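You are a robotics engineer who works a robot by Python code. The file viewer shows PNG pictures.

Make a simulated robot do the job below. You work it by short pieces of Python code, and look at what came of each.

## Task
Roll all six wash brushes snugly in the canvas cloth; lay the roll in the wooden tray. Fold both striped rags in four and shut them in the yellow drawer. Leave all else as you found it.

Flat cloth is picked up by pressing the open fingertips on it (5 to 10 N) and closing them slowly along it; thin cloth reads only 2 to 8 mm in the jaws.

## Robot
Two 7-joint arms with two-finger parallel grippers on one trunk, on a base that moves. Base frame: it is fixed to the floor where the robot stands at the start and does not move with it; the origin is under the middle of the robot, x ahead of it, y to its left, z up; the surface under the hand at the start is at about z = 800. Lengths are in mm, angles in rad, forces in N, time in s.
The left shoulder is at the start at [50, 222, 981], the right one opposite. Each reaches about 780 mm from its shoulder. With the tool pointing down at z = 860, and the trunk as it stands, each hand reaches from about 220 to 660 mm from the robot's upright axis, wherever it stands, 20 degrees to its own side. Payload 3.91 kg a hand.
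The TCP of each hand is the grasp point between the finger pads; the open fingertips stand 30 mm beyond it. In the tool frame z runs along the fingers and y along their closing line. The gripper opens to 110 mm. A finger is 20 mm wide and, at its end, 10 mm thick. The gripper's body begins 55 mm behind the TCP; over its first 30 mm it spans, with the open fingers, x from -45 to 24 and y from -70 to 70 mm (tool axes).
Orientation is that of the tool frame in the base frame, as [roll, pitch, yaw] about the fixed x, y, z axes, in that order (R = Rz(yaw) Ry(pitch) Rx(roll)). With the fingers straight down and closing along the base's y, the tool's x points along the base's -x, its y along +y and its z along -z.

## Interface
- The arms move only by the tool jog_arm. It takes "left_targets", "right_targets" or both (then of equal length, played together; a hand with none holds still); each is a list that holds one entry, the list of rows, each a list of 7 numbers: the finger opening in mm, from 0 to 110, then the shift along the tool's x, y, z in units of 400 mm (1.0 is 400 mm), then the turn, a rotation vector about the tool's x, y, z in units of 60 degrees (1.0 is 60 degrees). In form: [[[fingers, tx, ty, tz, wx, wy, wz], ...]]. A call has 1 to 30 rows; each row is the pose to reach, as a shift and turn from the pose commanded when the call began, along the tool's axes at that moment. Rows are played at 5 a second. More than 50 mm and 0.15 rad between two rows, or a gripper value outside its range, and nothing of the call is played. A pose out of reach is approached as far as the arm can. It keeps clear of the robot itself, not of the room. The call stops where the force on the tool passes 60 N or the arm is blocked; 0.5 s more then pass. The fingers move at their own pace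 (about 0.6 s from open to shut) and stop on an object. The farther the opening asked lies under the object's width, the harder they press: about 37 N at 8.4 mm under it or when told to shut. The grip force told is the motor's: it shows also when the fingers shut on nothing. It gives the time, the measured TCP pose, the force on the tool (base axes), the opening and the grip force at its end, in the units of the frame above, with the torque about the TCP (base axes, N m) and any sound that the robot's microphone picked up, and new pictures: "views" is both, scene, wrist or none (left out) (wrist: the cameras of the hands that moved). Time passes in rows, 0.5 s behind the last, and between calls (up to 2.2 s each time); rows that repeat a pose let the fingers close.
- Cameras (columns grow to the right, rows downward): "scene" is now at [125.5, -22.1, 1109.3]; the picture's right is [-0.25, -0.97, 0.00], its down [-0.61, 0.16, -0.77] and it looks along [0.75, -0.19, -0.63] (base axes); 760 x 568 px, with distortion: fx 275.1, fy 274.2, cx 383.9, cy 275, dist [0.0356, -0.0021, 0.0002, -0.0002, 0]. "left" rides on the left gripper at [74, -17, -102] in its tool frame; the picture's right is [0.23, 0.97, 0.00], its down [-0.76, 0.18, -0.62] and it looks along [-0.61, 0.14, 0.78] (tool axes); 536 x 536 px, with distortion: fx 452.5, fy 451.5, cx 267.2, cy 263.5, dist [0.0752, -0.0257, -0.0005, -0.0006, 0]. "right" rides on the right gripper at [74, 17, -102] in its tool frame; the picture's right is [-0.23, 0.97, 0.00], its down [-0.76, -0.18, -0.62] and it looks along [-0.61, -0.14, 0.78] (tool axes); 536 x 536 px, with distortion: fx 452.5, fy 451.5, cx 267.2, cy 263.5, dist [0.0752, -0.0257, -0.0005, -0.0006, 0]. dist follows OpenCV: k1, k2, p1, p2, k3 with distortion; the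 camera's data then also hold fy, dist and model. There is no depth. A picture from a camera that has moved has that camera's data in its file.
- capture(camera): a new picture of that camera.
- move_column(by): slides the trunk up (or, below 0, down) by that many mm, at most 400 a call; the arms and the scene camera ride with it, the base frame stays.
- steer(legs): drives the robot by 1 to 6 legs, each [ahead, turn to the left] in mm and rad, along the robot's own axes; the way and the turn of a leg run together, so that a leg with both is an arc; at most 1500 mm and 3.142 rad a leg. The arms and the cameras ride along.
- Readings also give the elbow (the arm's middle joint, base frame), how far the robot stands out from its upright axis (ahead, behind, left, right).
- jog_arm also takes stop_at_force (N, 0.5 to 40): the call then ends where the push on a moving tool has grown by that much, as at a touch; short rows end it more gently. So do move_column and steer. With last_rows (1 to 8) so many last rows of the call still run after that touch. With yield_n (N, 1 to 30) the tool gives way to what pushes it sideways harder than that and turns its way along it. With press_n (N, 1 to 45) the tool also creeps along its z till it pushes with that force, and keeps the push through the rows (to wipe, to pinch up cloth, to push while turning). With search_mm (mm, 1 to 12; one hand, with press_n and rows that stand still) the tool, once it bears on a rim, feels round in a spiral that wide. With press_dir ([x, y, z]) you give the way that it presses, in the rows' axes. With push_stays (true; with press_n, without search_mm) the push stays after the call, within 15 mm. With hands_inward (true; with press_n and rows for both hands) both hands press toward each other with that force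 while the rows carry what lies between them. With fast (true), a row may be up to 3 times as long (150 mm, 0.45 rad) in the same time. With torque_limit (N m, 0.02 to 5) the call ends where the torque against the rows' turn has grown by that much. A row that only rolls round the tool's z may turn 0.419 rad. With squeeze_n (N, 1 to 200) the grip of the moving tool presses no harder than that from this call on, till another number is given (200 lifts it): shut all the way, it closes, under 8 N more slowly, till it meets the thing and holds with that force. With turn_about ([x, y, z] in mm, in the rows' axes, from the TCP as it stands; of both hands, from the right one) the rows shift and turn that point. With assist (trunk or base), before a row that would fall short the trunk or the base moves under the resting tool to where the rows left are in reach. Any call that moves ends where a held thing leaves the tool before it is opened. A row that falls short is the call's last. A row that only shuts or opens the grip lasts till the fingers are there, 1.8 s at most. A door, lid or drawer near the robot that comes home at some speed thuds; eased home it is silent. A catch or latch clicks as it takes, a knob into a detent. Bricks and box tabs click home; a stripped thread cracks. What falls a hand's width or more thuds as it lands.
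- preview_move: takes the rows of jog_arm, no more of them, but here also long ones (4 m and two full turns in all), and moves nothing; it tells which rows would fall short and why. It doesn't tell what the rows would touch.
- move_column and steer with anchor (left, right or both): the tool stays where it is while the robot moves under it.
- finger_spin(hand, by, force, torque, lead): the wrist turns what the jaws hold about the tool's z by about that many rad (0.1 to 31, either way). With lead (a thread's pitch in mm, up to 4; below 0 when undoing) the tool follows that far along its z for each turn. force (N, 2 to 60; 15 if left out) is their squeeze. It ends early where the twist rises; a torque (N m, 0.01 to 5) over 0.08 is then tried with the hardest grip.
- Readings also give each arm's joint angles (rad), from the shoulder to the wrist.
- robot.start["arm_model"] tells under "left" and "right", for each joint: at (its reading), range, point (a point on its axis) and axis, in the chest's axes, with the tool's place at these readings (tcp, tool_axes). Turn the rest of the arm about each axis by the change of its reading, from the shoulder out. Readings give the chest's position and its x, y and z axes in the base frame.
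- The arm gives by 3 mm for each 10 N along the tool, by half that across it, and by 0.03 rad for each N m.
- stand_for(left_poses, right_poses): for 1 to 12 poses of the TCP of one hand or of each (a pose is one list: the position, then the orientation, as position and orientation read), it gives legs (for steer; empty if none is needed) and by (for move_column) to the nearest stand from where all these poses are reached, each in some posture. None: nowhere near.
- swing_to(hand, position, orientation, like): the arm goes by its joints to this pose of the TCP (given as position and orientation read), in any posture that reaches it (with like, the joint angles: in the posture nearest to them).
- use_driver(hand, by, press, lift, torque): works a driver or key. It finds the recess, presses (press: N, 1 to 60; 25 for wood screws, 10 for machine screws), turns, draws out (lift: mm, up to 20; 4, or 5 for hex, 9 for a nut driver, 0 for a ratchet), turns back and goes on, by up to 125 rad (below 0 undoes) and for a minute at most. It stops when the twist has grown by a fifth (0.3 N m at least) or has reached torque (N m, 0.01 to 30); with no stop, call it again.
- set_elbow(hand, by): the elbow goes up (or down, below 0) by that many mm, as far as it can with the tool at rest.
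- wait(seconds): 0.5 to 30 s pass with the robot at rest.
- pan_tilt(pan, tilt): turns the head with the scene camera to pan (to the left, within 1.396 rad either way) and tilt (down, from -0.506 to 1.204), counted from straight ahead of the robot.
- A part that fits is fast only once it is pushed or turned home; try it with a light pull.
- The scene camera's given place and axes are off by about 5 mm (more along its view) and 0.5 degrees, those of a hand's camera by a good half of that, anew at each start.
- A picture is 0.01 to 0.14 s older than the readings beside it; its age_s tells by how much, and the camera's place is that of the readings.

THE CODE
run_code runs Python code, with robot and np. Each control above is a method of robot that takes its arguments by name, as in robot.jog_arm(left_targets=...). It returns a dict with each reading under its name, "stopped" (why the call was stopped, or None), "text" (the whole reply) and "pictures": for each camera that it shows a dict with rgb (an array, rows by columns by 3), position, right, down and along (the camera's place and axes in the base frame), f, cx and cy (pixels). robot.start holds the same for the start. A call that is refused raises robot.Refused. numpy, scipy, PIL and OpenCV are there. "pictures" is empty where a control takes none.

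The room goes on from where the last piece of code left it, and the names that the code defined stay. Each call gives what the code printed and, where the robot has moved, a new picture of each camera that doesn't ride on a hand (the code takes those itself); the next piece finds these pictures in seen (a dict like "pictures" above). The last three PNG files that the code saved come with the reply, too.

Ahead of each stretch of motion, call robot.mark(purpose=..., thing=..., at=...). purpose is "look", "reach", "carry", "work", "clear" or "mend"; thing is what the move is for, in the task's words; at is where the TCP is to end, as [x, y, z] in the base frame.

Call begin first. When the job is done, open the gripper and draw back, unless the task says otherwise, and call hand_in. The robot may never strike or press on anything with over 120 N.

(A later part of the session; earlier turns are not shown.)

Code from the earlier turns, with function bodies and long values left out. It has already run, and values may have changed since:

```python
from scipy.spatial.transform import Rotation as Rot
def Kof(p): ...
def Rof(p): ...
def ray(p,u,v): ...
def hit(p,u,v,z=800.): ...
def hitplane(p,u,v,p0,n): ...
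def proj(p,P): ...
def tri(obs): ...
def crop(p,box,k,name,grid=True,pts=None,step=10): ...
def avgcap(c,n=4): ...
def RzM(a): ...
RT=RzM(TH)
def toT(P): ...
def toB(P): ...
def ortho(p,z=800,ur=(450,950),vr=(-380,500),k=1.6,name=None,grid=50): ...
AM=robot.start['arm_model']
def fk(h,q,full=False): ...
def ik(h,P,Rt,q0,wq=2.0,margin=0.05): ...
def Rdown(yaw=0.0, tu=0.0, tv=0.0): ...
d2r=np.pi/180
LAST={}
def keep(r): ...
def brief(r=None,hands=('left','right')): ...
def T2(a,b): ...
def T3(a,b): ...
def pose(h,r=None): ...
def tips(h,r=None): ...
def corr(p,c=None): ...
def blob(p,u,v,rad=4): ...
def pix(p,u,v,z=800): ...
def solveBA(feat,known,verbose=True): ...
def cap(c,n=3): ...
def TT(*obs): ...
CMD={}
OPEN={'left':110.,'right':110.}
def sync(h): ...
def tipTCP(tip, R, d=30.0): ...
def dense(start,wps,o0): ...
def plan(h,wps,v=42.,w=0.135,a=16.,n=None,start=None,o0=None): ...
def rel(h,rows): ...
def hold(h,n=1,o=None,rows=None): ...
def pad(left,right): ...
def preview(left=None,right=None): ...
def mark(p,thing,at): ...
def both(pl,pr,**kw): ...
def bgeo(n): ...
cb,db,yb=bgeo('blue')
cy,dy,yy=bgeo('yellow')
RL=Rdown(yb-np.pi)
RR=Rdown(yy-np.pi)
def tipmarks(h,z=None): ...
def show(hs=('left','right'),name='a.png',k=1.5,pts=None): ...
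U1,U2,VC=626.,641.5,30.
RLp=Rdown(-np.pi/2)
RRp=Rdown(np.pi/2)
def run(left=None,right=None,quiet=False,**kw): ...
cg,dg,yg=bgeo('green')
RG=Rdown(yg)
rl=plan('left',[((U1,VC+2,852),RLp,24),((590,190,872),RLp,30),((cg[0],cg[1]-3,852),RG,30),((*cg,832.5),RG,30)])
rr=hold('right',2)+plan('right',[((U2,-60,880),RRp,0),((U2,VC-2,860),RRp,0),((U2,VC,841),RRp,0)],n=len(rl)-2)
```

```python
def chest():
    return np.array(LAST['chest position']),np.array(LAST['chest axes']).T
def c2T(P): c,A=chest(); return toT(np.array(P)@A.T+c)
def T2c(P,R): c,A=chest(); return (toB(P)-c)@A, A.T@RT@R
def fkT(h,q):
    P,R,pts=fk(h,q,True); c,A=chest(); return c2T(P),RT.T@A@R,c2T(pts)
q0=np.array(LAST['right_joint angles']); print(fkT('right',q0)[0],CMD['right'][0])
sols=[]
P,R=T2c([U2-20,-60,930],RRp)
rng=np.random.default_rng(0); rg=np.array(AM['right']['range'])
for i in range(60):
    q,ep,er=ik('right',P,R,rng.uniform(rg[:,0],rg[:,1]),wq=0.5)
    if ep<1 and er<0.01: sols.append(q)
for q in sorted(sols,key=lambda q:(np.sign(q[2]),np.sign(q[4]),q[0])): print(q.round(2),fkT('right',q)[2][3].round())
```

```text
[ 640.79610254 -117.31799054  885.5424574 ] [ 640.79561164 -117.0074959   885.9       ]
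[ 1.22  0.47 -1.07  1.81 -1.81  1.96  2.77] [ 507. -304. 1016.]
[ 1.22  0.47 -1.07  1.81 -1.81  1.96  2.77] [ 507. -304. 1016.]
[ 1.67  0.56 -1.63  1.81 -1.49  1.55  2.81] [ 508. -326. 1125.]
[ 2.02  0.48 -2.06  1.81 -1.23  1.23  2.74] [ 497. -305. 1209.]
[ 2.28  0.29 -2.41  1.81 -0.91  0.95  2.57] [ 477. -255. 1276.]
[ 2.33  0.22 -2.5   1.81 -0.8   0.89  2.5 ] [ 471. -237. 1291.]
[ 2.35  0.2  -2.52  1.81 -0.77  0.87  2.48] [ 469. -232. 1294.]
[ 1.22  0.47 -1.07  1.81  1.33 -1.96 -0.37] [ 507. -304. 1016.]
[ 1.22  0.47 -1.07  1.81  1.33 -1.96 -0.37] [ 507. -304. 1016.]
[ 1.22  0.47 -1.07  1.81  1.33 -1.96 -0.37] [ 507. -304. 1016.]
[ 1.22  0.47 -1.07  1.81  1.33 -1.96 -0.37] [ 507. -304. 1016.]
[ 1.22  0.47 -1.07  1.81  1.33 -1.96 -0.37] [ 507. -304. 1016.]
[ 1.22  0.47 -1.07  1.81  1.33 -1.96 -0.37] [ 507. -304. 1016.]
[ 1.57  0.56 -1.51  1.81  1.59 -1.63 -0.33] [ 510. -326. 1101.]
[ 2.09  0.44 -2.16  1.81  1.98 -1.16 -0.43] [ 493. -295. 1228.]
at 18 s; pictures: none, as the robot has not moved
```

```python
for tgt in ([U2-20,-60,930],[U2-20,-110,900]):
  P,R=T2c(tgt,RRp)
  for qs in ([1.57,0.56,-1.51,1.81,1.59,-1.63,-0.33],[2.05,0.46,-2.1,1.81,1.93,-1.2,-0.42]):
    q1,ep,er=ik('right',P,R,np.array(qs),wq=0.5); print(tgt,q1.round(2))
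    for f in np.linspace(0,1,9):
        Pp,Rp,pts=fkT('right',q0+(q1-q0)*f)
        print('  ',round(f,2),'tcp',Pp.round(),'z',Rp[:,2].round(2),'ends',(Pp+Rp[:,2]*30+Rp[:,0]*100).round(),(Pp+Rp[:,2]*30-Rp[:,0]*100).round(),'elb',pts[3].round())
```

```text
[621.5, -60, 930] [ 1.57  0.56 -1.51  1.81  1.59 -1.63 -0.33]
   0.0 tcp [ 641. -117.  886.] z [ 0.  0. -1.] ends [ 641. -217.  855.] [641. -17. 856.] elb [ 488. -333. 1192.]
   0.12 tcp [ 657. -277.  943.] z [ 0.1  -0.14 -0.98] ends [ 626. -374.  924.] [ 695. -188.  903.] elb [ 411. -395. 1231.]
   0.25 tcp [ 619. -388.  965.] z [ 0.11 -0.14 -0.98] ends [ 560. -471.  940.] [ 684. -315.  930.] elb [ 330. -442. 1221.]
   0.38 tcp [ 576. -429.  937.] z [ 0.1  -0.01 -1.  ] ends [ 502. -493.  900.] [ 656. -366.  914.] elb [ 276. -471. 1168.]
   0.5 tcp [ 566. -399.  889.] z [ 0.08  0.19 -0.98] ends [ 489. -451.  842.] [ 648. -335.  877.] elb [ 267. -480. 1096.]
   0.62 tcp [ 587. -315.  860.] z [ 0.03  0.36 -0.93] ends [ 515. -368.  806.] [ 660. -241.  859.] elb [ 306. -467. 1034.]
   0.75 tcp [ 612. -211.  867.] z [-0.06  0.4  -0.91] ends [ 556. -277.  809.] [ 665. -121.  870.] elb [ 378. -435. 1010.]
   0.88 tcp [ 622. -118.  896.] z [-0.1   0.28 -0.96] ends [ 592. -202.  844.] [646. -16. 892.] elb [ 455. -387. 1034.]
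   1.0 tcp [621. -60. 930.] z [-0. -0. -1.] ends [ 621. -160.  900.] [621.  40. 900.] elb [ 510. -326. 1102.]
[621.5, -60, 930] [ 2.05  0.46 -2.1   1.81  1.94 -1.2  -0.41]
   0.0 tcp [ 641. -117.  886.] z [ 0.  0. -1.] ends [ 641. -217.  855.] [641. -17. 856.] elb [ 488. -333. 1192.]
   0.12 tcp [ 657. -287.  946.] z [ 0.11 -0.11 -0.99] ends [ 622. -382.  922.] [ 699. -198.  911.] elb [ 401. -398. 1238.]
   0.25 tcp [ 615. -394.  961.] z [ 0.16 -0.04 -0.99] ends [ 553. -469.  923.] [ 687. -321.  939.] elb [ 313. -447. 1221.]
   0.38 tcp [ 583. -411.  922.] z [ 0.19  0.17 -0.97] ends [ 511. -463.  867.] [ 667. -350.  918.] elb [ 264. -475. 1157.]
   0.5 tcp [ 592. -345.  878.] z [ 0.19  0.42 -0.89] ends [ 521. -382.  811.] [ 674. -283.  892.] elb [ 274. -479. 1081.]
   0.62 tcp [ 617. -230.  870.] z [ 0.09  0.6  -0.8 ] ends [ 554. -268.  796.] [ 686. -155.  896.] elb [ 336. -460. 1036.]
   0.75 tcp [ 623. -117.  891.] z [-0.07  0.6  -0.8 ] ends [ 577. -172.  816.] [666. -25. 919.] elb [ 419. -421. 1047.]
   0.88 tcp [613. -52. 911.] z [-0.13  0.38 -0.92] ends [ 592. -133.  848.] [626.  51. 919.] elb [ 482. -366. 1115.]
   1.0 tcp [621. -60. 930.] z [-0. -0. -1.] ends [ 621. -160.  900.] [621.  40. 900.] elb [ 495. -301. 1217.]
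[621.5, -110, 900] [ 1.52  0.72 -1.54  1.87  1.53 -1.58 -0.43]
   0.0 tcp [ 641. -117.  886.] z [ 0.  0. -1.] ends [ 641. -217.  855.] [641. -17. 856.] elb [ 488. -333. 1192.]
   0.12 tcp [ 657. -273.  940.] z [ 0.1  -0.16 -0.98] ends [ 628. -372.  922.] [ 691. -183.  898.] elb [ 414. -391. 1233.]
   0.25 tcp [ 620. -385.  963.] z [ 0.1  -0.18 -0.98] ends [ 565. -472.  943.] [ 680. -309.  925.] elb [ 336. -437. 1228.]
   0.38 tcp [ 575. -433.  939.] z [ 0.08 -0.07 -0.99] ends [ 505. -504.  909.] [ 649. -366.  910.] elb [ 280. -467. 1183.]
   0.5 tcp [ 557. -414.  892.] z [ 0.06  0.1  -0.99] ends [ 483. -475.  851.] [ 635. -347.  874.] elb [ 263. -480. 1117.]
   0.62 tcp [ 572. -344.  856.] z [ 0.03  0.26 -0.97] ends [ 503. -405.  807.] [ 642. -268.  848.] elb [ 290. -474. 1056.]
   0.75 tcp [ 597. -251.  851.] z [-0.04  0.32 -0.95] ends [ 543. -322.  797.] [ 649. -160.  848.] elb [ 351. -452. 1024.]
   0.88 tcp [ 613. -165.  870.] z [-0.07  0.23 -0.97] ends [ 584. -252.  821.] [638. -64. 862.] elb [ 424. -414. 1035.]
   1.0 tcp [ 621. -110.  900.] z [-0. -0. -1.] ends [ 621. -210.  870.] [621. -10. 870.] elb [ 484. -364. 1089.]
[621.5, -110, 900] [ 2.02  0.6  -2.18  1.87  1.85 -1.15 -0.48]
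   0.0 tcp [ 641. -117.  886.] z [ 0.  0. -1.] ends [ 641. -217.  855.] [641. -17. 856.] elb [ 488. -333. 1192.]
   0.12 tcp [ 656. -286.  943.] z [ 0.11 -0.13 -0.99] ends [ 623. -382.  921.] [ 696. -197.  905.] elb [ 404. -395. 1240.]
   0.25 tcp [ 614. -396.  958.] z [ 0.15 -0.09 -0.99] ends [ 554. -475.  925.] [ 682. -322.  931.] elb [ 317. -443. 1228.]
   0.38 tcp [ 576. -421.  919.] z [ 0.17  0.1  -0.98] ends [ 505. -479.  870.] [ 657. -356.  910.] elb [ 264. -472. 1171.]
   0.5 tcp [ 577. -364.  870.] z [ 0.17  0.34 -0.92] ends [ 507. -409.  807.] [ 658. -298.  877.] elb [ 265. -480. 1098.]
   0.62 tcp [ 600. -259.  851.] z [ 0.1   0.52 -0.85] ends [ 539. -305.  781.] [ 668. -182.  871.] elb [ 318. -468. 1049.]
   0.75 tcp [ 612. -155.  862.] z [-0.03  0.53 -0.84] ends [ 567. -215.  790.] [655. -62. 884.] elb [ 395. -437. 1051.]
   0.88 tcp [610. -97. 878.] z [-0.1   0.35 -0.93] ends [ 589. -179.  817.] [625.   6. 883.] elb [ 460. -392. 1107.]
   1.0 tcp [ 621. -110.  900.] z [-0. -0. -1.] ends [ 621. -210.  870.] [621. -10. 870.] elb [ 482. -337. 1202.]
at 18 s; pictures: none, as the robot has not moved
```

```python
for st in ([615,-260,975],[590,-330,985]):
 P,R=T2c(st,RRp); qa,ep,er=ik('right',P,R,q0,wq=0.5); print('start',st,qa.round(2),ep)
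 for tgt in ([610,-90,980],):
  P,R=T2c(tgt,RRp)
  for qs in ([1.57,0.56,-1.51,1.81,1.59,-1.63,-0.33],[1.8,0.56,-1.75,1.81,1.7,-1.5,-0.33]):
    q1,ep,er=ik('right',P,R,np.array(qs),wq=0.5); print(tgt,q1.round(2))
    for f in np.linspace(0,1,9):
        Pp,Rp,pts=fkT('right',qa+(q1-qa)*f)
        print('  ',round(f,2),'tcp',Pp.round(),'z',Rp[:,2].round(2),'ends',(Pp+Rp[:,2]*30+Rp[:,0]*100).round(),(Pp+Rp[:,2]*30-Rp[:,0]*100).round(),'elb',pts[3].round())
```

```text
start [615, -260, 975] [-0.87  2.12  0.9   1.87  1.89 -1.43 -0.87] 0.0015924330448021684
[610, -90, 980] [ 1.66  0.66 -1.44  1.87  1.69 -1.72 -0.35]
   0.0 tcp [ 615. -260.  975.] z [-0. -0. -1.] ends [ 615. -360.  945.] [ 615. -160.  945.] elb [ 383. -429. 1199.]
   0.12 tcp [ 593. -338.  987.] z [ 0.04  0.01 -1.  ] ends [ 566. -434.  955.] [ 621. -242.  959.] elb [ 322. -457. 1191.]
   0.25 tcp [ 567. -377.  974.] z [ 0.05  0.1  -0.99] ends [ 522. -461.  933.] [ 615. -286.  955.] elb [ 279. -474. 1154.]
   0.38 tcp [ 557. -371.  946.] z [ 0.06  0.24 -0.97] ends [ 504. -444.  894.] [ 614. -284.  939.] elb [ 266. -480. 1102.]
   0.5 tcp [ 568. -328.  923.] z [ 0.03  0.37 -0.93] ends [ 514. -394.  862.] [ 623. -239.  927.] elb [ 287. -474. 1053.]
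   0.62 tcp [ 587. -260.  918.] z [-0.02  0.44 -0.9 ] ends [ 540. -327.  853.] [ 633. -167.  929.] elb [ 335. -457. 1023.]
   0.75 tcp [ 603. -187.  932.] z [-0.09  0.4  -0.91] ends [ 569. -263.  869.] [632. -87. 940.] elb [ 397. -429. 1024.]
   0.88 tcp [ 608. -126.  955.] z [-0.09  0.25 -0.96] ends [ 592. -215.  902.] [620. -22. 950.] elb [ 455. -393. 1060.]
   1.0 tcp [610. -90. 980.] z [-0. -0. -1.] ends [ 610. -190.  950.] [610.  10. 950.] elb [ 493. -350. 1124.]
[610, -90, 980] [ 1.86  0.66 -1.69  1.87  1.81 -1.56 -0.38]
   0.0 tcp [ 615. -260.  975.] z [-0. -0. -1.] ends [ 615. -360.  945.] [ 615. -160.  945.] elb [ 383. -429. 1199.]
   0.12 tcp [ 593. -338.  987.] z [ 0.04  0.02 -1.  ] ends [ 566. -433.  953.] [ 622. -242.  960.] elb [ 320. -457. 1192.]
   0.25 tcp [ 569. -373.  972.] z [ 0.07  0.14 -0.99] ends [ 524. -456.  927.] [ 618. -282.  958.] elb [ 276. -474. 1154.]
   0.38 tcp [ 563. -360.  944.] z [ 0.08  0.29 -0.95] ends [ 511. -430.  886.] [ 620. -273.  945.] elb [ 266. -480. 1102.]
   0.5 tcp [ 577. -309.  924.] z [ 0.06  0.44 -0.9 ] ends [ 526. -371.  857.] [ 631. -220.  937.] elb [ 292. -474. 1055.]
   0.62 tcp [ 596. -235.  924.] z [-0.01  0.5  -0.86] ends [ 553. -298.  853.] [ 638. -141.  943.] elb [ 344. -456. 1032.]
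   0.75 tcp [ 606. -161.  940.] z [-0.08  0.46 -0.89] ends [ 576. -234.  872.] [631. -61. 955.] elb [ 407. -428. 1044.]
   0.88 tcp [ 607. -108.  960.] z [-0.1   0.28 -0.96] ends [ 594. -195.  904.] [615.  -4. 958.] elb [ 460. -392. 1093.]
   1.0 tcp [610. -90. 980.] z [-0. -0. -1.] ends [ 610. -190.  950.] [610.  10. 950.] elb [ 485. -350. 1168.]
start [590, -330, 985] [-0.63  1.95  0.68  1.87  1.87 -1.5  -1.06] 0.0021464590666513505
[610, -90, 980] [ 1.66  0.66 -1.44  1.87  1.69 -1.72 -0.35]
   0.0 tcp [ 590. -330.  985.] z [-0. -0. -1.] ends [ 590. -430.  955.] [ 590. -230.  955.] elb [ 330. -455. 1189.]
   0.12 tcp [ 567. -371.  977.] z [ 0.02  0.07 -1.  ] ends [ 545. -466.  940.] [ 590. -271.  955.] elb [ 288. -472. 1161.]
   0.25 tcp [ 553. -377.  955.] z [ 0.03  0.19 -0.98] ends [ 517. -462.  906.] [ 591. -280.  944.] elb [ 267. -479. 1118.]
   0.38 tcp [ 557. -351.  930.] z [ 0.03  0.31 -0.95] ends [ 515. -427.  872.] [ 600. -256.  931.] elb [ 274. -478. 1071.]
   0.5 tcp [ 573. -300.  917.] z [-0.01  0.41 -0.91] ends [ 531. -371.  853.] [ 614. -205.  927.] elb [ 305. -468. 1034.]
   0.62 tcp [ 591. -236.  920.] z [-0.06  0.44 -0.9 ] ends [ 556. -309.  854.] [ 623. -138.  933.] elb [ 354. -448. 1018.]
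   0.75 tcp [ 604. -172.  936.] z [-0.1   0.38 -0.92] ends [ 578. -252.  874.] [623. -70. 944.] elb [ 411. -422. 1028.]
   0.88 tcp [ 608. -121.  958.] z [-0.09  0.23 -0.97] ends [ 596. -211.  907.] [614. -17. 951.] elb [ 461. -388. 1065.]
   1.0 tcp [610. -90. 980.] z [-0. -0. -1.] ends [ 610. -190.  950.] [610.  10. 950.] elb [ 493. -350. 1124.]
[610, -90, 980] [ 1.86  0.66 -1.69  1.87  1.81 -1.56 -0.38]
   0.0 tcp [ 590. -330.  985.] z [-0. -0. -1.] ends [ 590. -430.  955.] [ 590. -230.  955.] elb [ 330. -455. 1189.]
   0.12 tcp [ 567. -369.  976.] z [ 0.03  0.09 -1.  ] ends [ 545. -463.  937.] [ 591. -269.  956.] elb [ 286. -472. 1161.]
   0.25 tcp [ 557. -371.  953.] z [ 0.05  0.23 -0.97] ends [ 522. -454.  901.] [ 595. -274.  947.] elb [ 266. -479. 1118.]
   0.38 tcp [ 564. -338.  930.] z [ 0.05  0.37 -0.93] ends [ 524. -411.  867.] [ 607. -243.  938.] elb [ 276. -478. 1072.]
   0.5 tcp [ 581. -280.  920.] z [ 0.01  0.47 -0.88] ends [ 543. -347.  850.] [ 620. -184.  938.] elb [ 312. -467. 1038.]
   0.62 tcp [ 598. -211.  927.] z [-0.05  0.5  -0.87] ends [ 567. -280.  855.] [ 626. -112.  947.] elb [ 364. -448. 1029.]
   0.75 tcp [ 606. -147.  944.] z [-0.1   0.42 -0.9 ] ends [ 585. -224.  877.] [620. -45. 957.] elb [ 420. -421. 1050.]
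   0.88 tcp [ 606. -104.  962.] z [-0.09  0.25 -0.96] ends [ 598. -193.  908.] [609.   0. 958.] elb [ 464. -388. 1099.]
   1.0 tcp [610. -90. 980.] z [-0. -0. -1.] ends [ 610. -190.  950.] [610.  10. 950.] elb [ 485. -350. 1168.]
at 18 s; pictures: none, as the robot has not moved
```

```python
mark('reach','green wash brush',(*cg,832.5))
rl=plan('left',[((cg[0]+2,cg[1]-8,856),RG,30),((*cg,832.5),RG,30)])
rr=plan('right',[((615,-260,1000),RRp,0)],n=len(rl))
run(rl,rr)
run(hold('left',2,0),squeeze_n=15)
def eul(RTab): return [float(x) for x in Rot.from_matrix(RT@RTab).as_euler('xyz')]
tgt=[612,-80,1000]
P,R=T2c(tgt,RRp); q1,ep,er=ik('right',P,R,np.array([1.7,0.66,-1.46,1.87,1.7,-1.72,-0.35]),wq=0.5); print(q1.round(2))
mark('mend','right arm posture at its joint limit, with the yellow wash brush',tgt)
r=keep(robot.swing_to(hand='right',position=[float(x) for x in toB(tgt)],orientation=eul(RRp),like=[float(x) for x in q1])); brief(); sync('right')
show()
```

```text
t 19.7 stopped None base [205.0, -13.5, -0.263] chest z 1100.3 {}
  left T [539.1 334.6 832. ] w 30.4 gf 0.0 F [-0.1 -0.2  1.5] q [ 1.51  1.29 -1.8   2.17  1.4  -1.35 -0.61]
  right T [ 614.4 -260.  1000. ] w 12.1 gf 13.2 F [-0.8 -0.  -0.1] q [-0.77  2.15  0.85  1.84  1.96 -1.45 -0.9 ]
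t 21.2 stopped None base [205.0, -13.5, -0.263] chest z 1100.3 {}
  left T [539.1 334.6 832.7] w 12.4 gf 12.6 F [ 0.1 -0.4  1.5] q [ 1.51  1.29 -1.79  2.17  1.4  -1.35 -0.61]
[ 1.71  0.62 -1.45  1.83  1.74 -1.74 -0.34]
Traceback (most recent call last):
  File "code24", line 11, in <module>
    r=keep(robot.swing_to(hand='right',position=[float(x) for x in toB(tgt)],orientation=eul(RRp),like=[float(x) for x in q1])); brief(); sync('right')
           ~~~~~~~~~~~~~~^^^^^^^^^^^^^^^^^^^^^^^^^^^^^^^^^^^^^^^^^^^^^^^^^^^^^^^^^^^^^^^^^^^^^^^^^^^^^^^^^^^^^^^^^^^^^^^^^^^^^
Refused: it found no way there; nothing moved
at 21 s; pictures: scene
```

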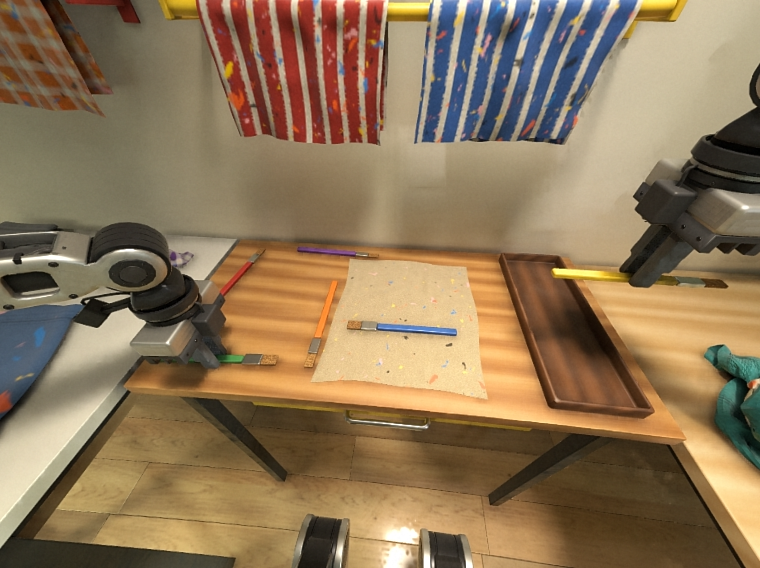

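```python
qa=np.array(LAST['right_joint angles']); Pa=fkT('right',qa)[0]
res=[]
for tgt in [(u,v,z) for u in(560,620) for v in(-60,-130,-200,-280) for z in(930,960,1000)]:
  P,R=T2c(tgt,RRp)
  for qs in ([1.3,0.7,-1.2,1.81,1.4,-1.8,-0.33],[1.6,0.7,-1.5,1.81,1.59,-1.63,-0.33],[2.0,0.7,-2.0,1.81,1.8,-1.4,-0.4]):
    q1,ep,er=ik('right',P,R,np.array(qs),wq=0.5,margin=0.1)
    if ep>1: continue
    zs=[];ze=[];dv=[]
    for f in np.linspace(0,1,15):
        Pp,Rp,pts=fkT('right',qa+(q1-qa)*f); zs.append(Pp[2]); ze.append(Pp[2]+Rp[2,2]*30-abs(Rp[2,0])*100)
        d=np.array(tgt)-Pa; t=np.clip((Pp-Pa)@d/(d@d),0,1); dv.append(np.linalg.norm(Pp-Pa-t*d))
    res.append((round(min(ze)),round(min(tgt[2],Pa[2])-min(zs)),round(max(dv)),tgt,q1.round(2)))
for x in sorted([x for x in res if x[1]<44 and x[2]<185],key=lambda x:-x[0])[:20]: print(x)
```

```text
(938, 19, 109, (560, -280, 1000), array([ 1.41,  1.25, -1.07,  2.05,  1.69, -1.91, -0.78]))
(931, 23, 112, (560, -280, 1000), array([ 1.7 ,  1.28, -1.4 ,  2.05,  1.74, -1.82, -0.79]))
(917, 33, 133, (560, -200, 1000), array([ 1.47,  1.03, -1.12,  2.1 ,  1.72, -1.91, -0.49]))
(915, 36, 149, (620, -280, 1000), array([ 1.48,  1.1 , -1.15,  1.8 ,  1.61, -1.91, -0.87]))
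(914, 31, 115, (560, -280, 1000), array([ 2.18,  1.27, -1.95,  2.05,  1.82, -1.68, -0.82]))
(913, 8, 115, (560, -280, 960), array([ 1.3 ,  1.28, -1.09,  2.08,  1.62, -1.81, -0.79]))
(912, 33, 131, (560, -200, 1000), array([ 1.7 ,  1.07, -1.4 ,  2.1 ,  1.78, -1.79, -0.52]))
(908, 40, 147, (620, -280, 1000), array([ 1.69,  1.12, -1.42,  1.8 ,  1.68, -1.81, -0.88]))
(905, 11, 118, (560, -280, 960), array([ 1.63,  1.31, -1.46,  2.08,  1.67, -1.71, -0.8 ]))
(899, 36, 127, (560, -200, 1000), array([ 2.16,  1.05, -1.94,  2.1 ,  1.89, -1.56, -0.58]))
(896, 42, 121, (560, -130, 1000), array([ 1.71,  0.85, -1.41,  2.09,  1.79, -1.76, -0.31]))
(894, 20, 138, (560, -200, 960), array([ 1.31,  1.05, -1.09,  2.14,  1.6 , -1.86, -0.51]))
(894, 22, 151, (620, -280, 960), array([ 1.33,  1.11, -1.1 ,  1.83,  1.53, -1.84, -0.88]))
(890, 3, 123, (560, -280, 930), array([ 1.25,  1.3 , -1.14,  2.09,  1.56, -1.72, -0.8 ]))
(890, 19, 122, (560, -280, 960), array([ 2.11,  1.29, -2.01,  2.08,  1.74, -1.58, -0.82]))
(889, 37, 113, (560, -130, 1000), array([ 2.14,  0.82, -1.9 ,  2.09,  1.94, -1.47, -0.39]))
(889, 20, 135, (560, -200, 960), array([ 1.63,  1.09, -1.46,  2.14,  1.68, -1.7 , -0.52]))
(885, 25, 149, (620, -280, 960), array([ 1.62,  1.15, -1.47,  1.83,  1.63, -1.71, -0.88]))
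(884, 6, 128, (560, -280, 930), array([ 1.58,  1.32, -1.51,  2.09,  1.61, -1.63, -0.8 ]))
(882, 40, 105, (560, -60, 1000), array([ 2.1 ,  0.59, -1.85,  2.01,  1.98, -1.42, -0.25]))
at 21 s; pictures: none, as the robot has not moved
```

```python
tgt=[575,-190,965]
P,R=T2c(tgt,RRp); q1,ep,er=ik('right',P,R,np.array([1.55,1.05,-1.35,2.1,1.66,-1.74,-0.52]),wq=0.5); print(q1.round(2))
mark('mend','right arm posture at its joint limit, with the yellow wash brush',tgt)
r=keep(robot.swing_to(hand='right',position=[float(x) for x in toB(tgt)],orientation=eul(RRp),like=[float(x) for x in q1])); brief(); sync('right')
rr=plan('right',[((U2-3,VC-12,875),RRp,0),((U2,VC,853),RRp,0),((U2,VC,841),RRp,0)])
preview(None,rr); show()
```

```text
[ 1.55  1.02 -1.35  2.08  1.66 -1.75 -0.51]
Traceback (most recent call last):
  File "code26", line 5, in <module>
    r=keep(robot.swing_to(hand='right',position=[float(x) for x in toB(tgt)],orientation=eul(RRp),like=[float(x) for x in q1])); brief(); sync('right')
           ~~~~~~~~~~~~~~^^^^^^^^^^^^^^^^^^^^^^^^^^^^^^^^^^^^^^^^^^^^^^^^^^^^^^^^^^^^^^^^^^^^^^^^^^^^^^^^^^^^^^^^^^^^^^^^^^^^^
Refused: it found no way there; nothing moved
at 21 s; pictures: scene
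```

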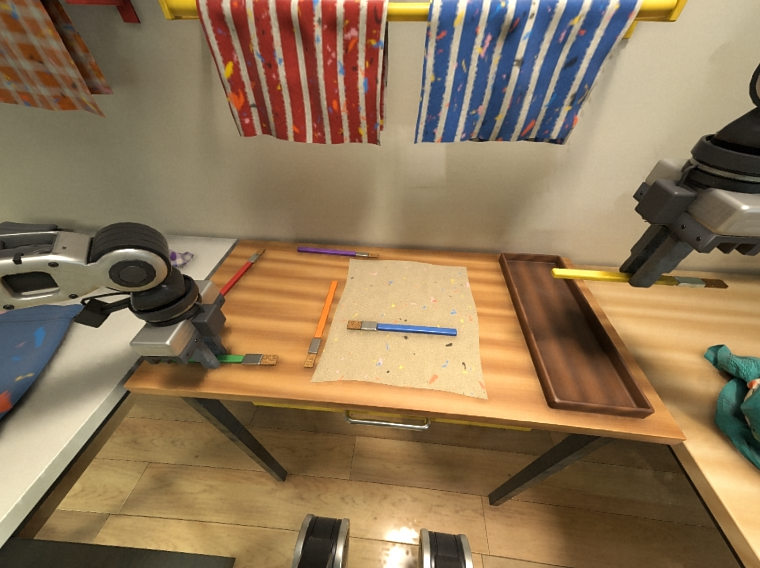

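```python
rr=plan('right',[((U2-3,VC-12,875),RRp,0),((U2,VC,853),RRp,0),((U2,VC,841),RRp,0)])
r=preview(None,rr); print({k:v for k,v in r.items() if k not in('text','pictures')})
for x in sorted([x for x in res if x[1]<44 and x[2]<185],key=lambda x:-x[0])[:8]:
    tl=[np.degrees(np.arccos(-fkT('right',qa+(x[4]-qa)*f)[1][2,2])) for f in np.linspace(0,1,15)]
    print(x,round(max(tl)))
```

```text
11 rows: right hand would fall short: row 6, 7, 8, 9, 10, 11 (row 6: joint 1, 2 at its end (1 is at the shoulder); short by 26.0 mm and 0.0 rad; another posture of the arm reaches the last pose; with assist the robot looks for a place from which the rows are in reach)
{'stopped': None, 'right hand would fall short': 'row 6, 7, 8, 9, 10, 11 (row 6: joint 1, 2 at its end (1 is at the shoulder); short by 26.0 mm and 0.0 rad; another posture of the arm reaches the last pose; with assist the robot looks for a place from which the rows are in reach)'}
(938, 19, 109, (560, -280, 1000), array([ 1.41,  1.25, -1.07,  2.05,  1.69, -1.91, -0.78])) 8
(931, 23, 112, (560, -280, 1000), array([ 1.7 ,  1.28, -1.4 ,  2.05,  1.74, -1.82, -0.79])) 10
(917, 33, 133, (560, -200, 1000), array([ 1.47,  1.03, -1.12,  2.1 ,  1.72, -1.91, -0.49])) 14
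code27:5: RuntimeWarning: invalid value encountered in arccos
  tl=[np.degrees(np.arccos(-fkT('right',qa+(x[4]-qa)*f)[1][2,2])) for f in np.linspace(0,1,15)]
(915, 36, 149, (620, -280, 1000), array([ 1.48,  1.1 , -1.15,  1.8 ,  1.61, -1.91, -0.87])) 11
(914, 31, 115, (560, -280, 1000), array([ 2.18,  1.27, -1.95,  2.05,  1.82, -1.68, -0.82])) 15
(913, 8, 115, (560, -280, 960), array([ 1.3 ,  1.28, -1.09,  2.08,  1.62, -1.81, -0.79])) 6
(912, 33, 131, (560, -200, 1000), array([ 1.7 ,  1.07, -1.4 ,  2.1 ,  1.78, -1.79, -0.52])) 16
(908, 40, 147, (620, -280, 1000), array([ 1.69,  1.12, -1.42,  1.8 ,  1.68, -1.81, -0.88])) 14
at 21 s; pictures: scene
```

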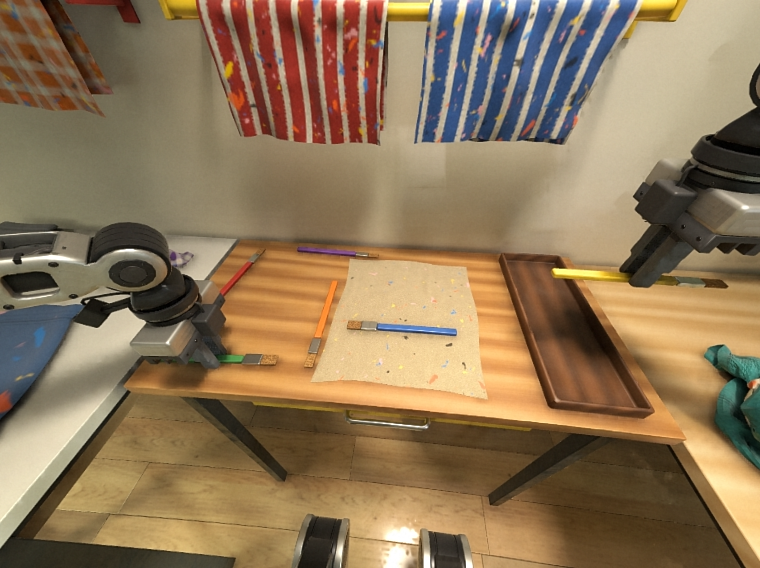

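```python
done=False
for tgt,qs in [((560,-280,980),[1.45,1.28,-1.2,2.07,1.67,-1.82,-0.79]),((540,-340,985),[1.3,1.45,-1.0,2.07,1.67,-1.82,-1.0])]:
    P,R=T2c(tgt,RRp); q1,ep,er=ik('right',P,R,np.array(qs),wq=0.5); print(tgt,q1.round(2))
    mark('mend','right arm posture at its joint limit, with the yellow wash brush',tgt)
    try:
        r=keep(robot.swing_to(hand='right',position=[float(x) for x in toB(tgt)],orientation=eul(RRp),like=[float(x) for x in q1])); brief(); sync('right'); done=True; break
    except robot.Refused as e: print(e)
if done:
    rr=plan('right',[((U2-3,VC-12,875),RRp,0),((U2,VC,853),RRp,0),((U2,VC,841),RRp,0)])
    preview(None,rr); show()
```

```text
(560, -280, 980) [ 1.46  1.28 -1.19  2.07  1.67 -1.82 -0.79]
t 26.1 stopped None base [205.0, -13.5, -0.263] chest z 1100.0 {}
  left T [539.2 334.5 832.6] w 12.4 gf 12.7 F [ 0.4 -0.8  0.8] q [ 1.55  1.29 -1.84  2.17  1.4  -1.34 -0.61]
  right T [ 560.3 -280.2  979.8] w 12.1 gf 13.8 F [-0.4 -0.9 -0.9] q [ 1.4   1.28 -1.13  2.06  1.67 -1.84 -0.78]
12 rows: every row is in reach
at 26 s; pictures: scene, a.png
```

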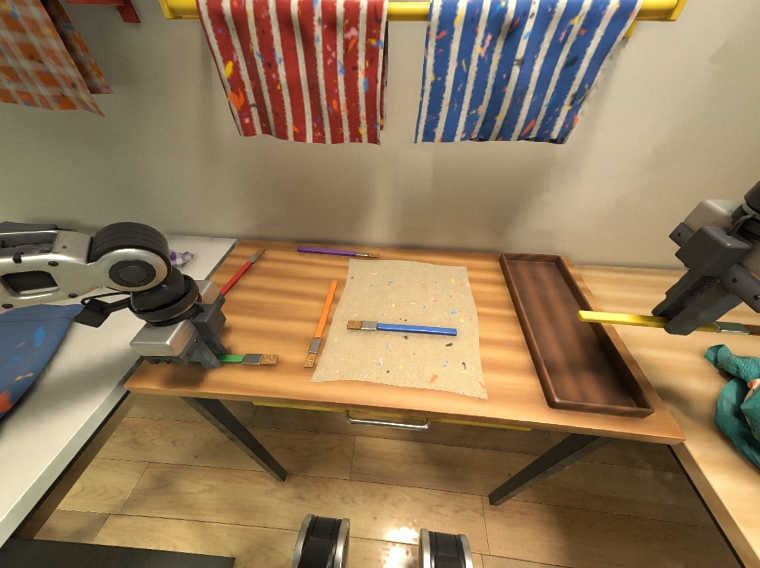

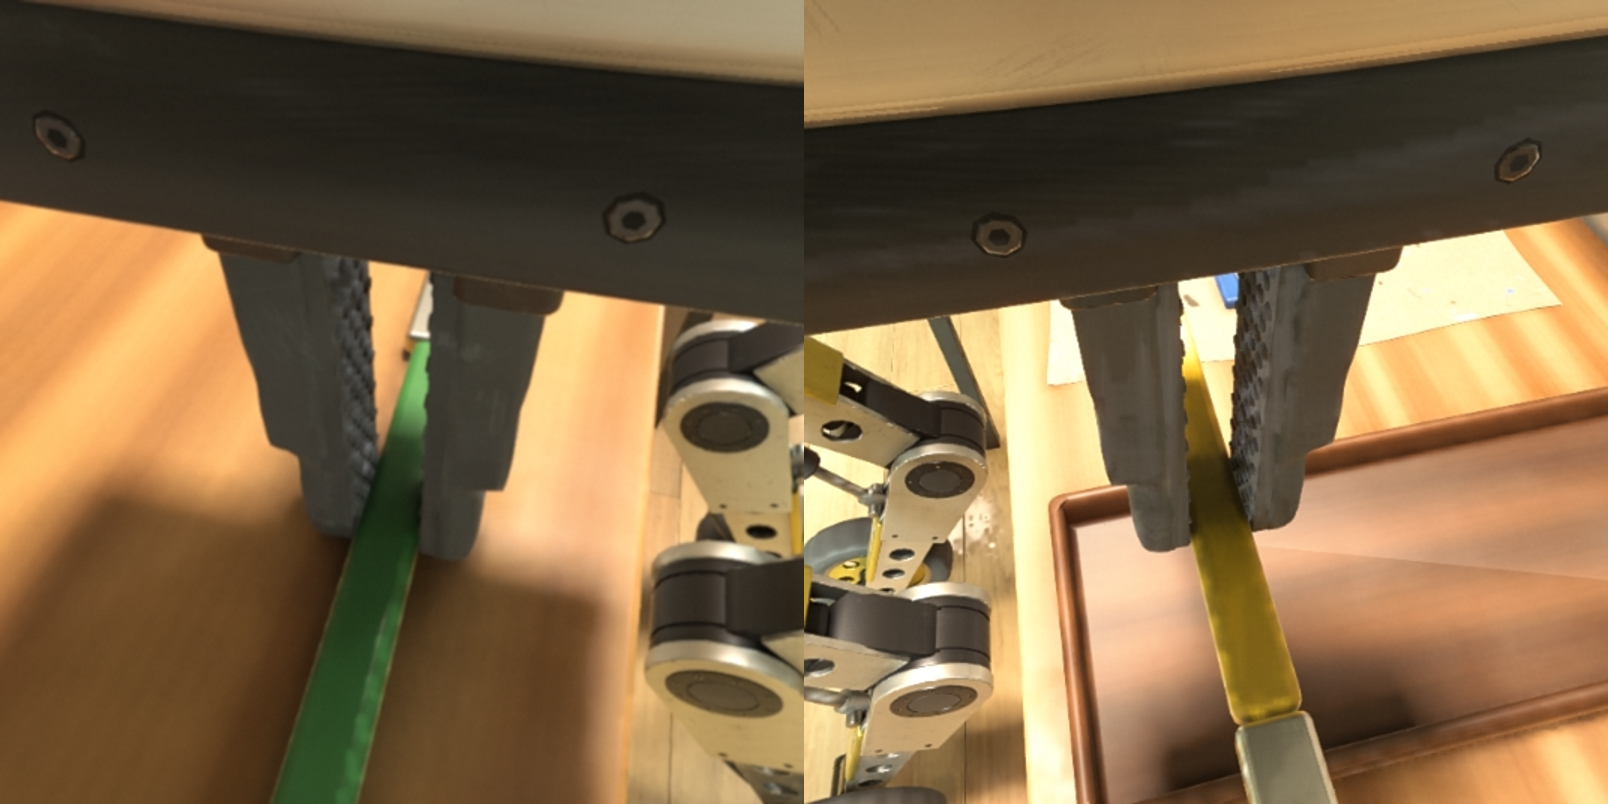

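```python
mark('carry','yellow wash brush',(U2,VC,841))
rl=plan('left',[((cg[0],cg[1]-3,852),RG,0),((U1-15,250,872),RLp,0)],n=len(rr))
run(rl,rr); show()
sN=cap('scene'); ortho(sN,808,(560,700),(-110,170),5,'b.png',grid=20);
```

```text
t 29.0 stopped None base [205.0, -13.5, -0.263] chest z 1100.1 {}
  left T [611. 250. 872.] w 12.4 gf 12.3 F [-1.2  1.2 -0.1] q [ 1.6   0.92 -1.73  1.94  1.54 -1.44 -0.52]
  right T [641.2  30.2 839.9] w 12.1 gf 13.6 F [ 0.  -0.8  1.1] q [ 1.28  0.24 -1.43  1.52  1.29 -1.62 -0.33]
at 29 s; pictures: scene, a.png, b.png
```

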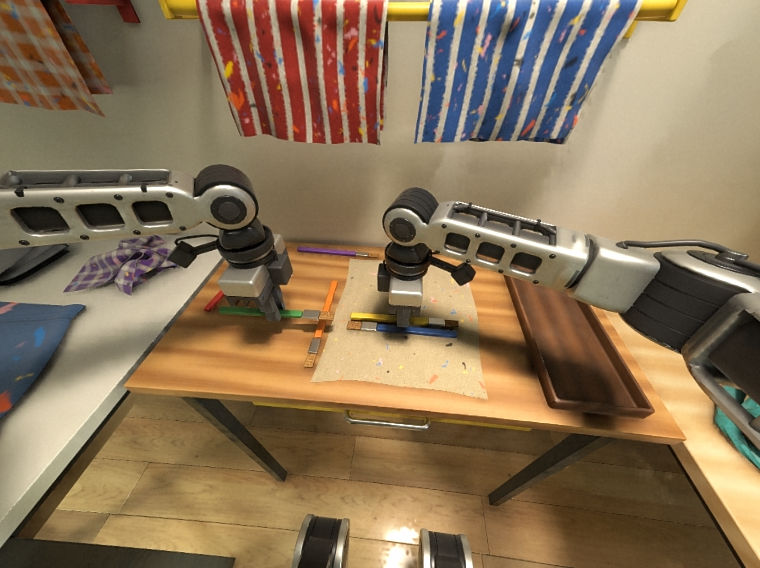

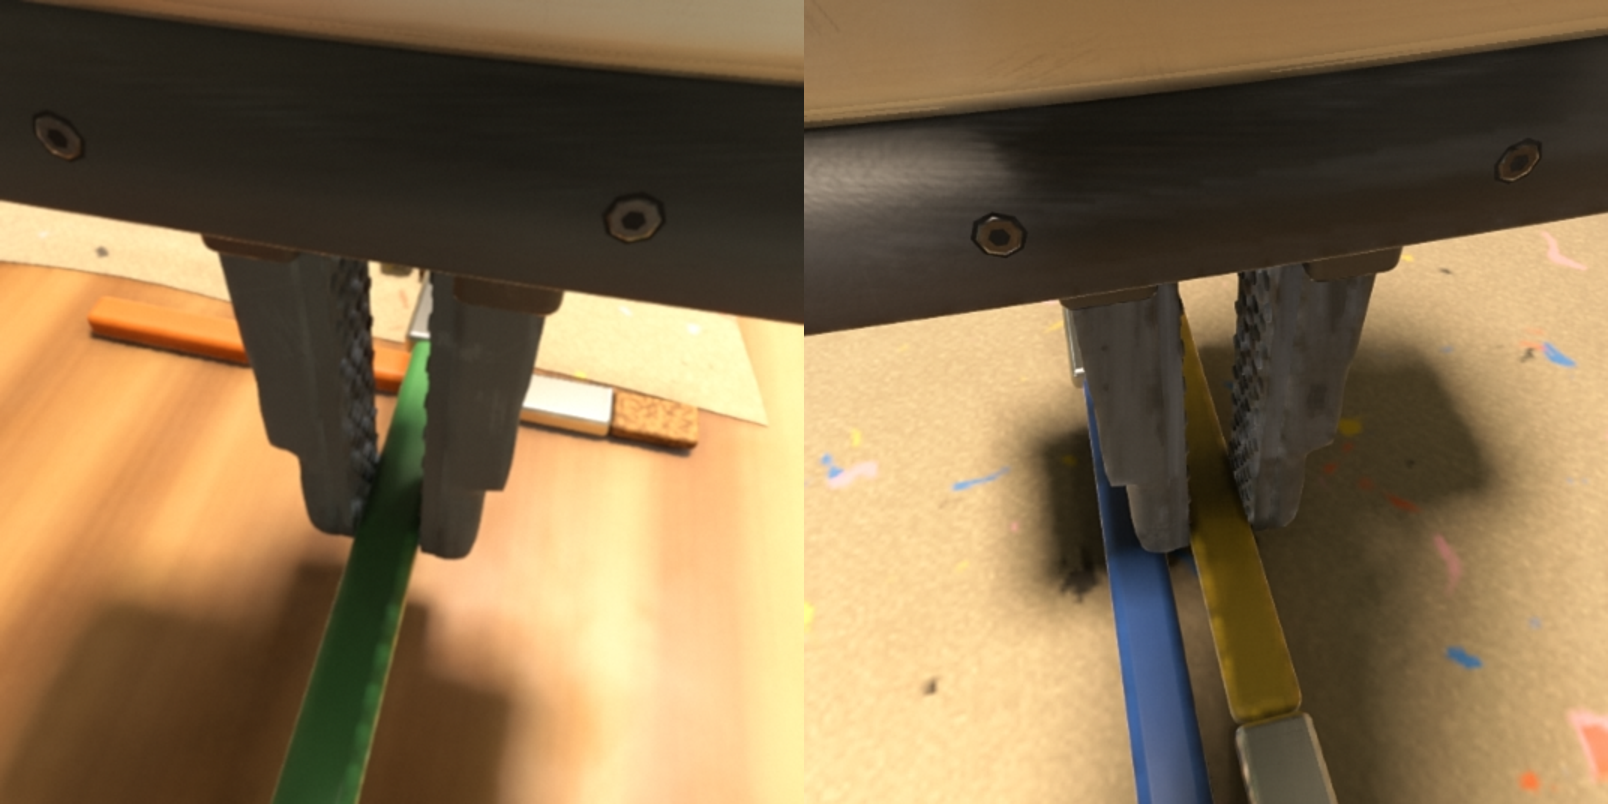

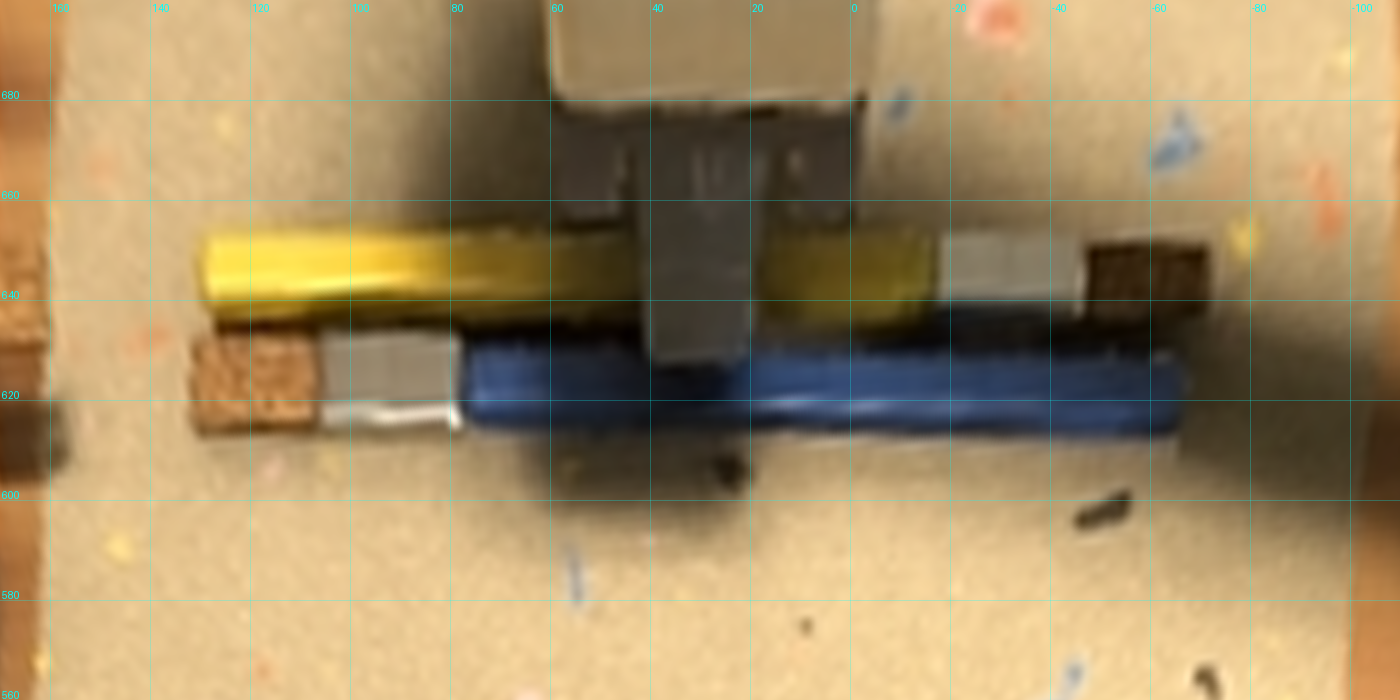

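```python
mark('clear','yellow wash brush',(600,-150,890))
run(None,hold('right',1,20),quiet=True)
rr=plan('right',[((U2,VC-2,858),RRp,20),((600,-150,890),RRp,30)])
rl=hold('left',1)+plan('left',[((U1-1,VC+40,868),RLp,0),((U1-1,VC+1,855),RLp,0),((U1-1,VC+1,843),RLp,0)],n=len(rr)+2)
print([round(a[0][1]-b[0][1]) for a,b in zip(rl,rr+[rr[-1]]*5)])
preview(rl,rr)
mark('carry','green wash brush',(U1-1,VC+1,843))
run(rl,rr); show()
```

```text
[221, 229, 244, 252, 253, 245, 227, 205, 185, 181, 181]
11 rows: every row is in reach
t 32.2 stopped None base [205.0, -13.5, -0.263] chest z 1100.2 {}
  left T [625.7  31.5 842.8] w 12.4 gf 12.0 F [0.3 0.3 0.8] q [ 1.52  0.21 -1.73  1.55  1.53 -1.4  -0.22]
  right T [ 599.6 -150.2  889.3] w 30.1 gf 0.1 F [ 0.3 -0.4  0.1] q [ 1.3   0.86 -1.32  1.98  1.43 -1.68 -0.48]
at 32 s; pictures: scene, a.png
```

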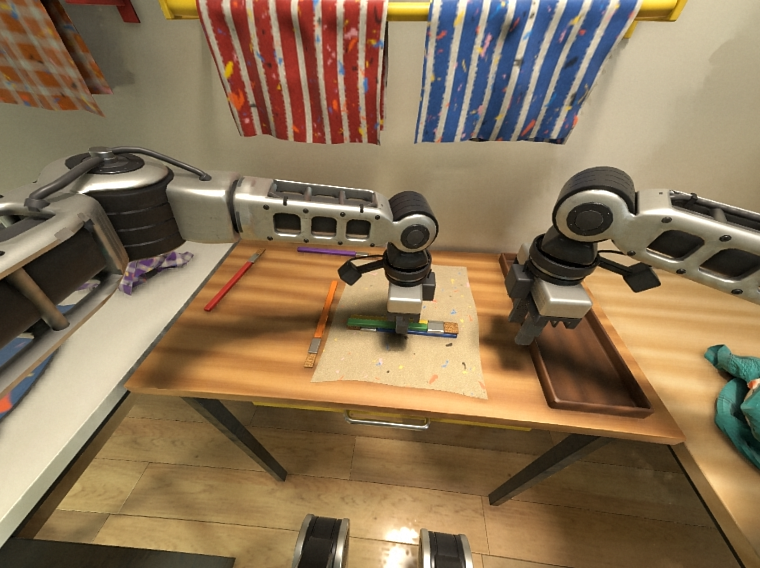

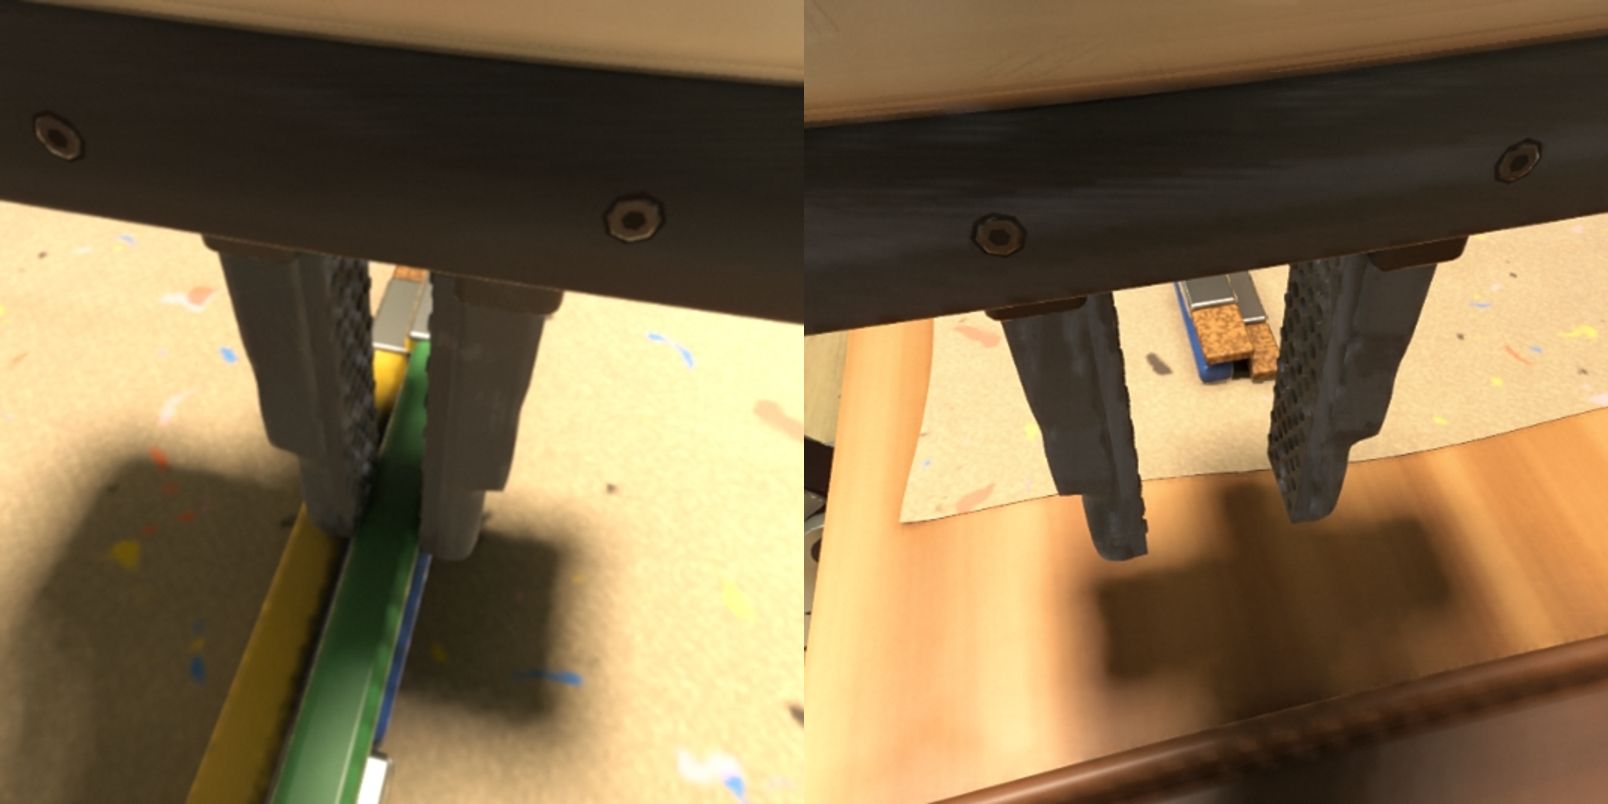

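```python
co,do,yo=bgeo('orange'); RO=Rdown(yo-np.pi)
mark('clear','green wash brush',(U1-1,VC+1,860))
run(hold('left',1,20),quiet=True)
mark('reach','orange wash brush',(*co,833.3))
rl=plan('left',[((U1-1,VC+3,862),RLp,20),((632,120,872),Rdown(-40*d2r),24),((co[0],co[1]-1,853),RO,24),((*co,833.3),RO,24)])
run(rl); show()
sN=cap('scene'); ortho(sN,816,(560,700),(-110,170),5,'b.png',grid=20);
```

```text
t 36.1 stopped None base [205.0, -13.6, -0.263] chest z 1099.2 {}
  left T [636.9 180.7 832.9] w 24.2 gf 0.1 F [ 0.3 -0.   1. ] q [ 1.53  0.65 -1.78  1.77  1.5  -1.35  1.13]
at 36 s; pictures: scene, a.png, b.png
```

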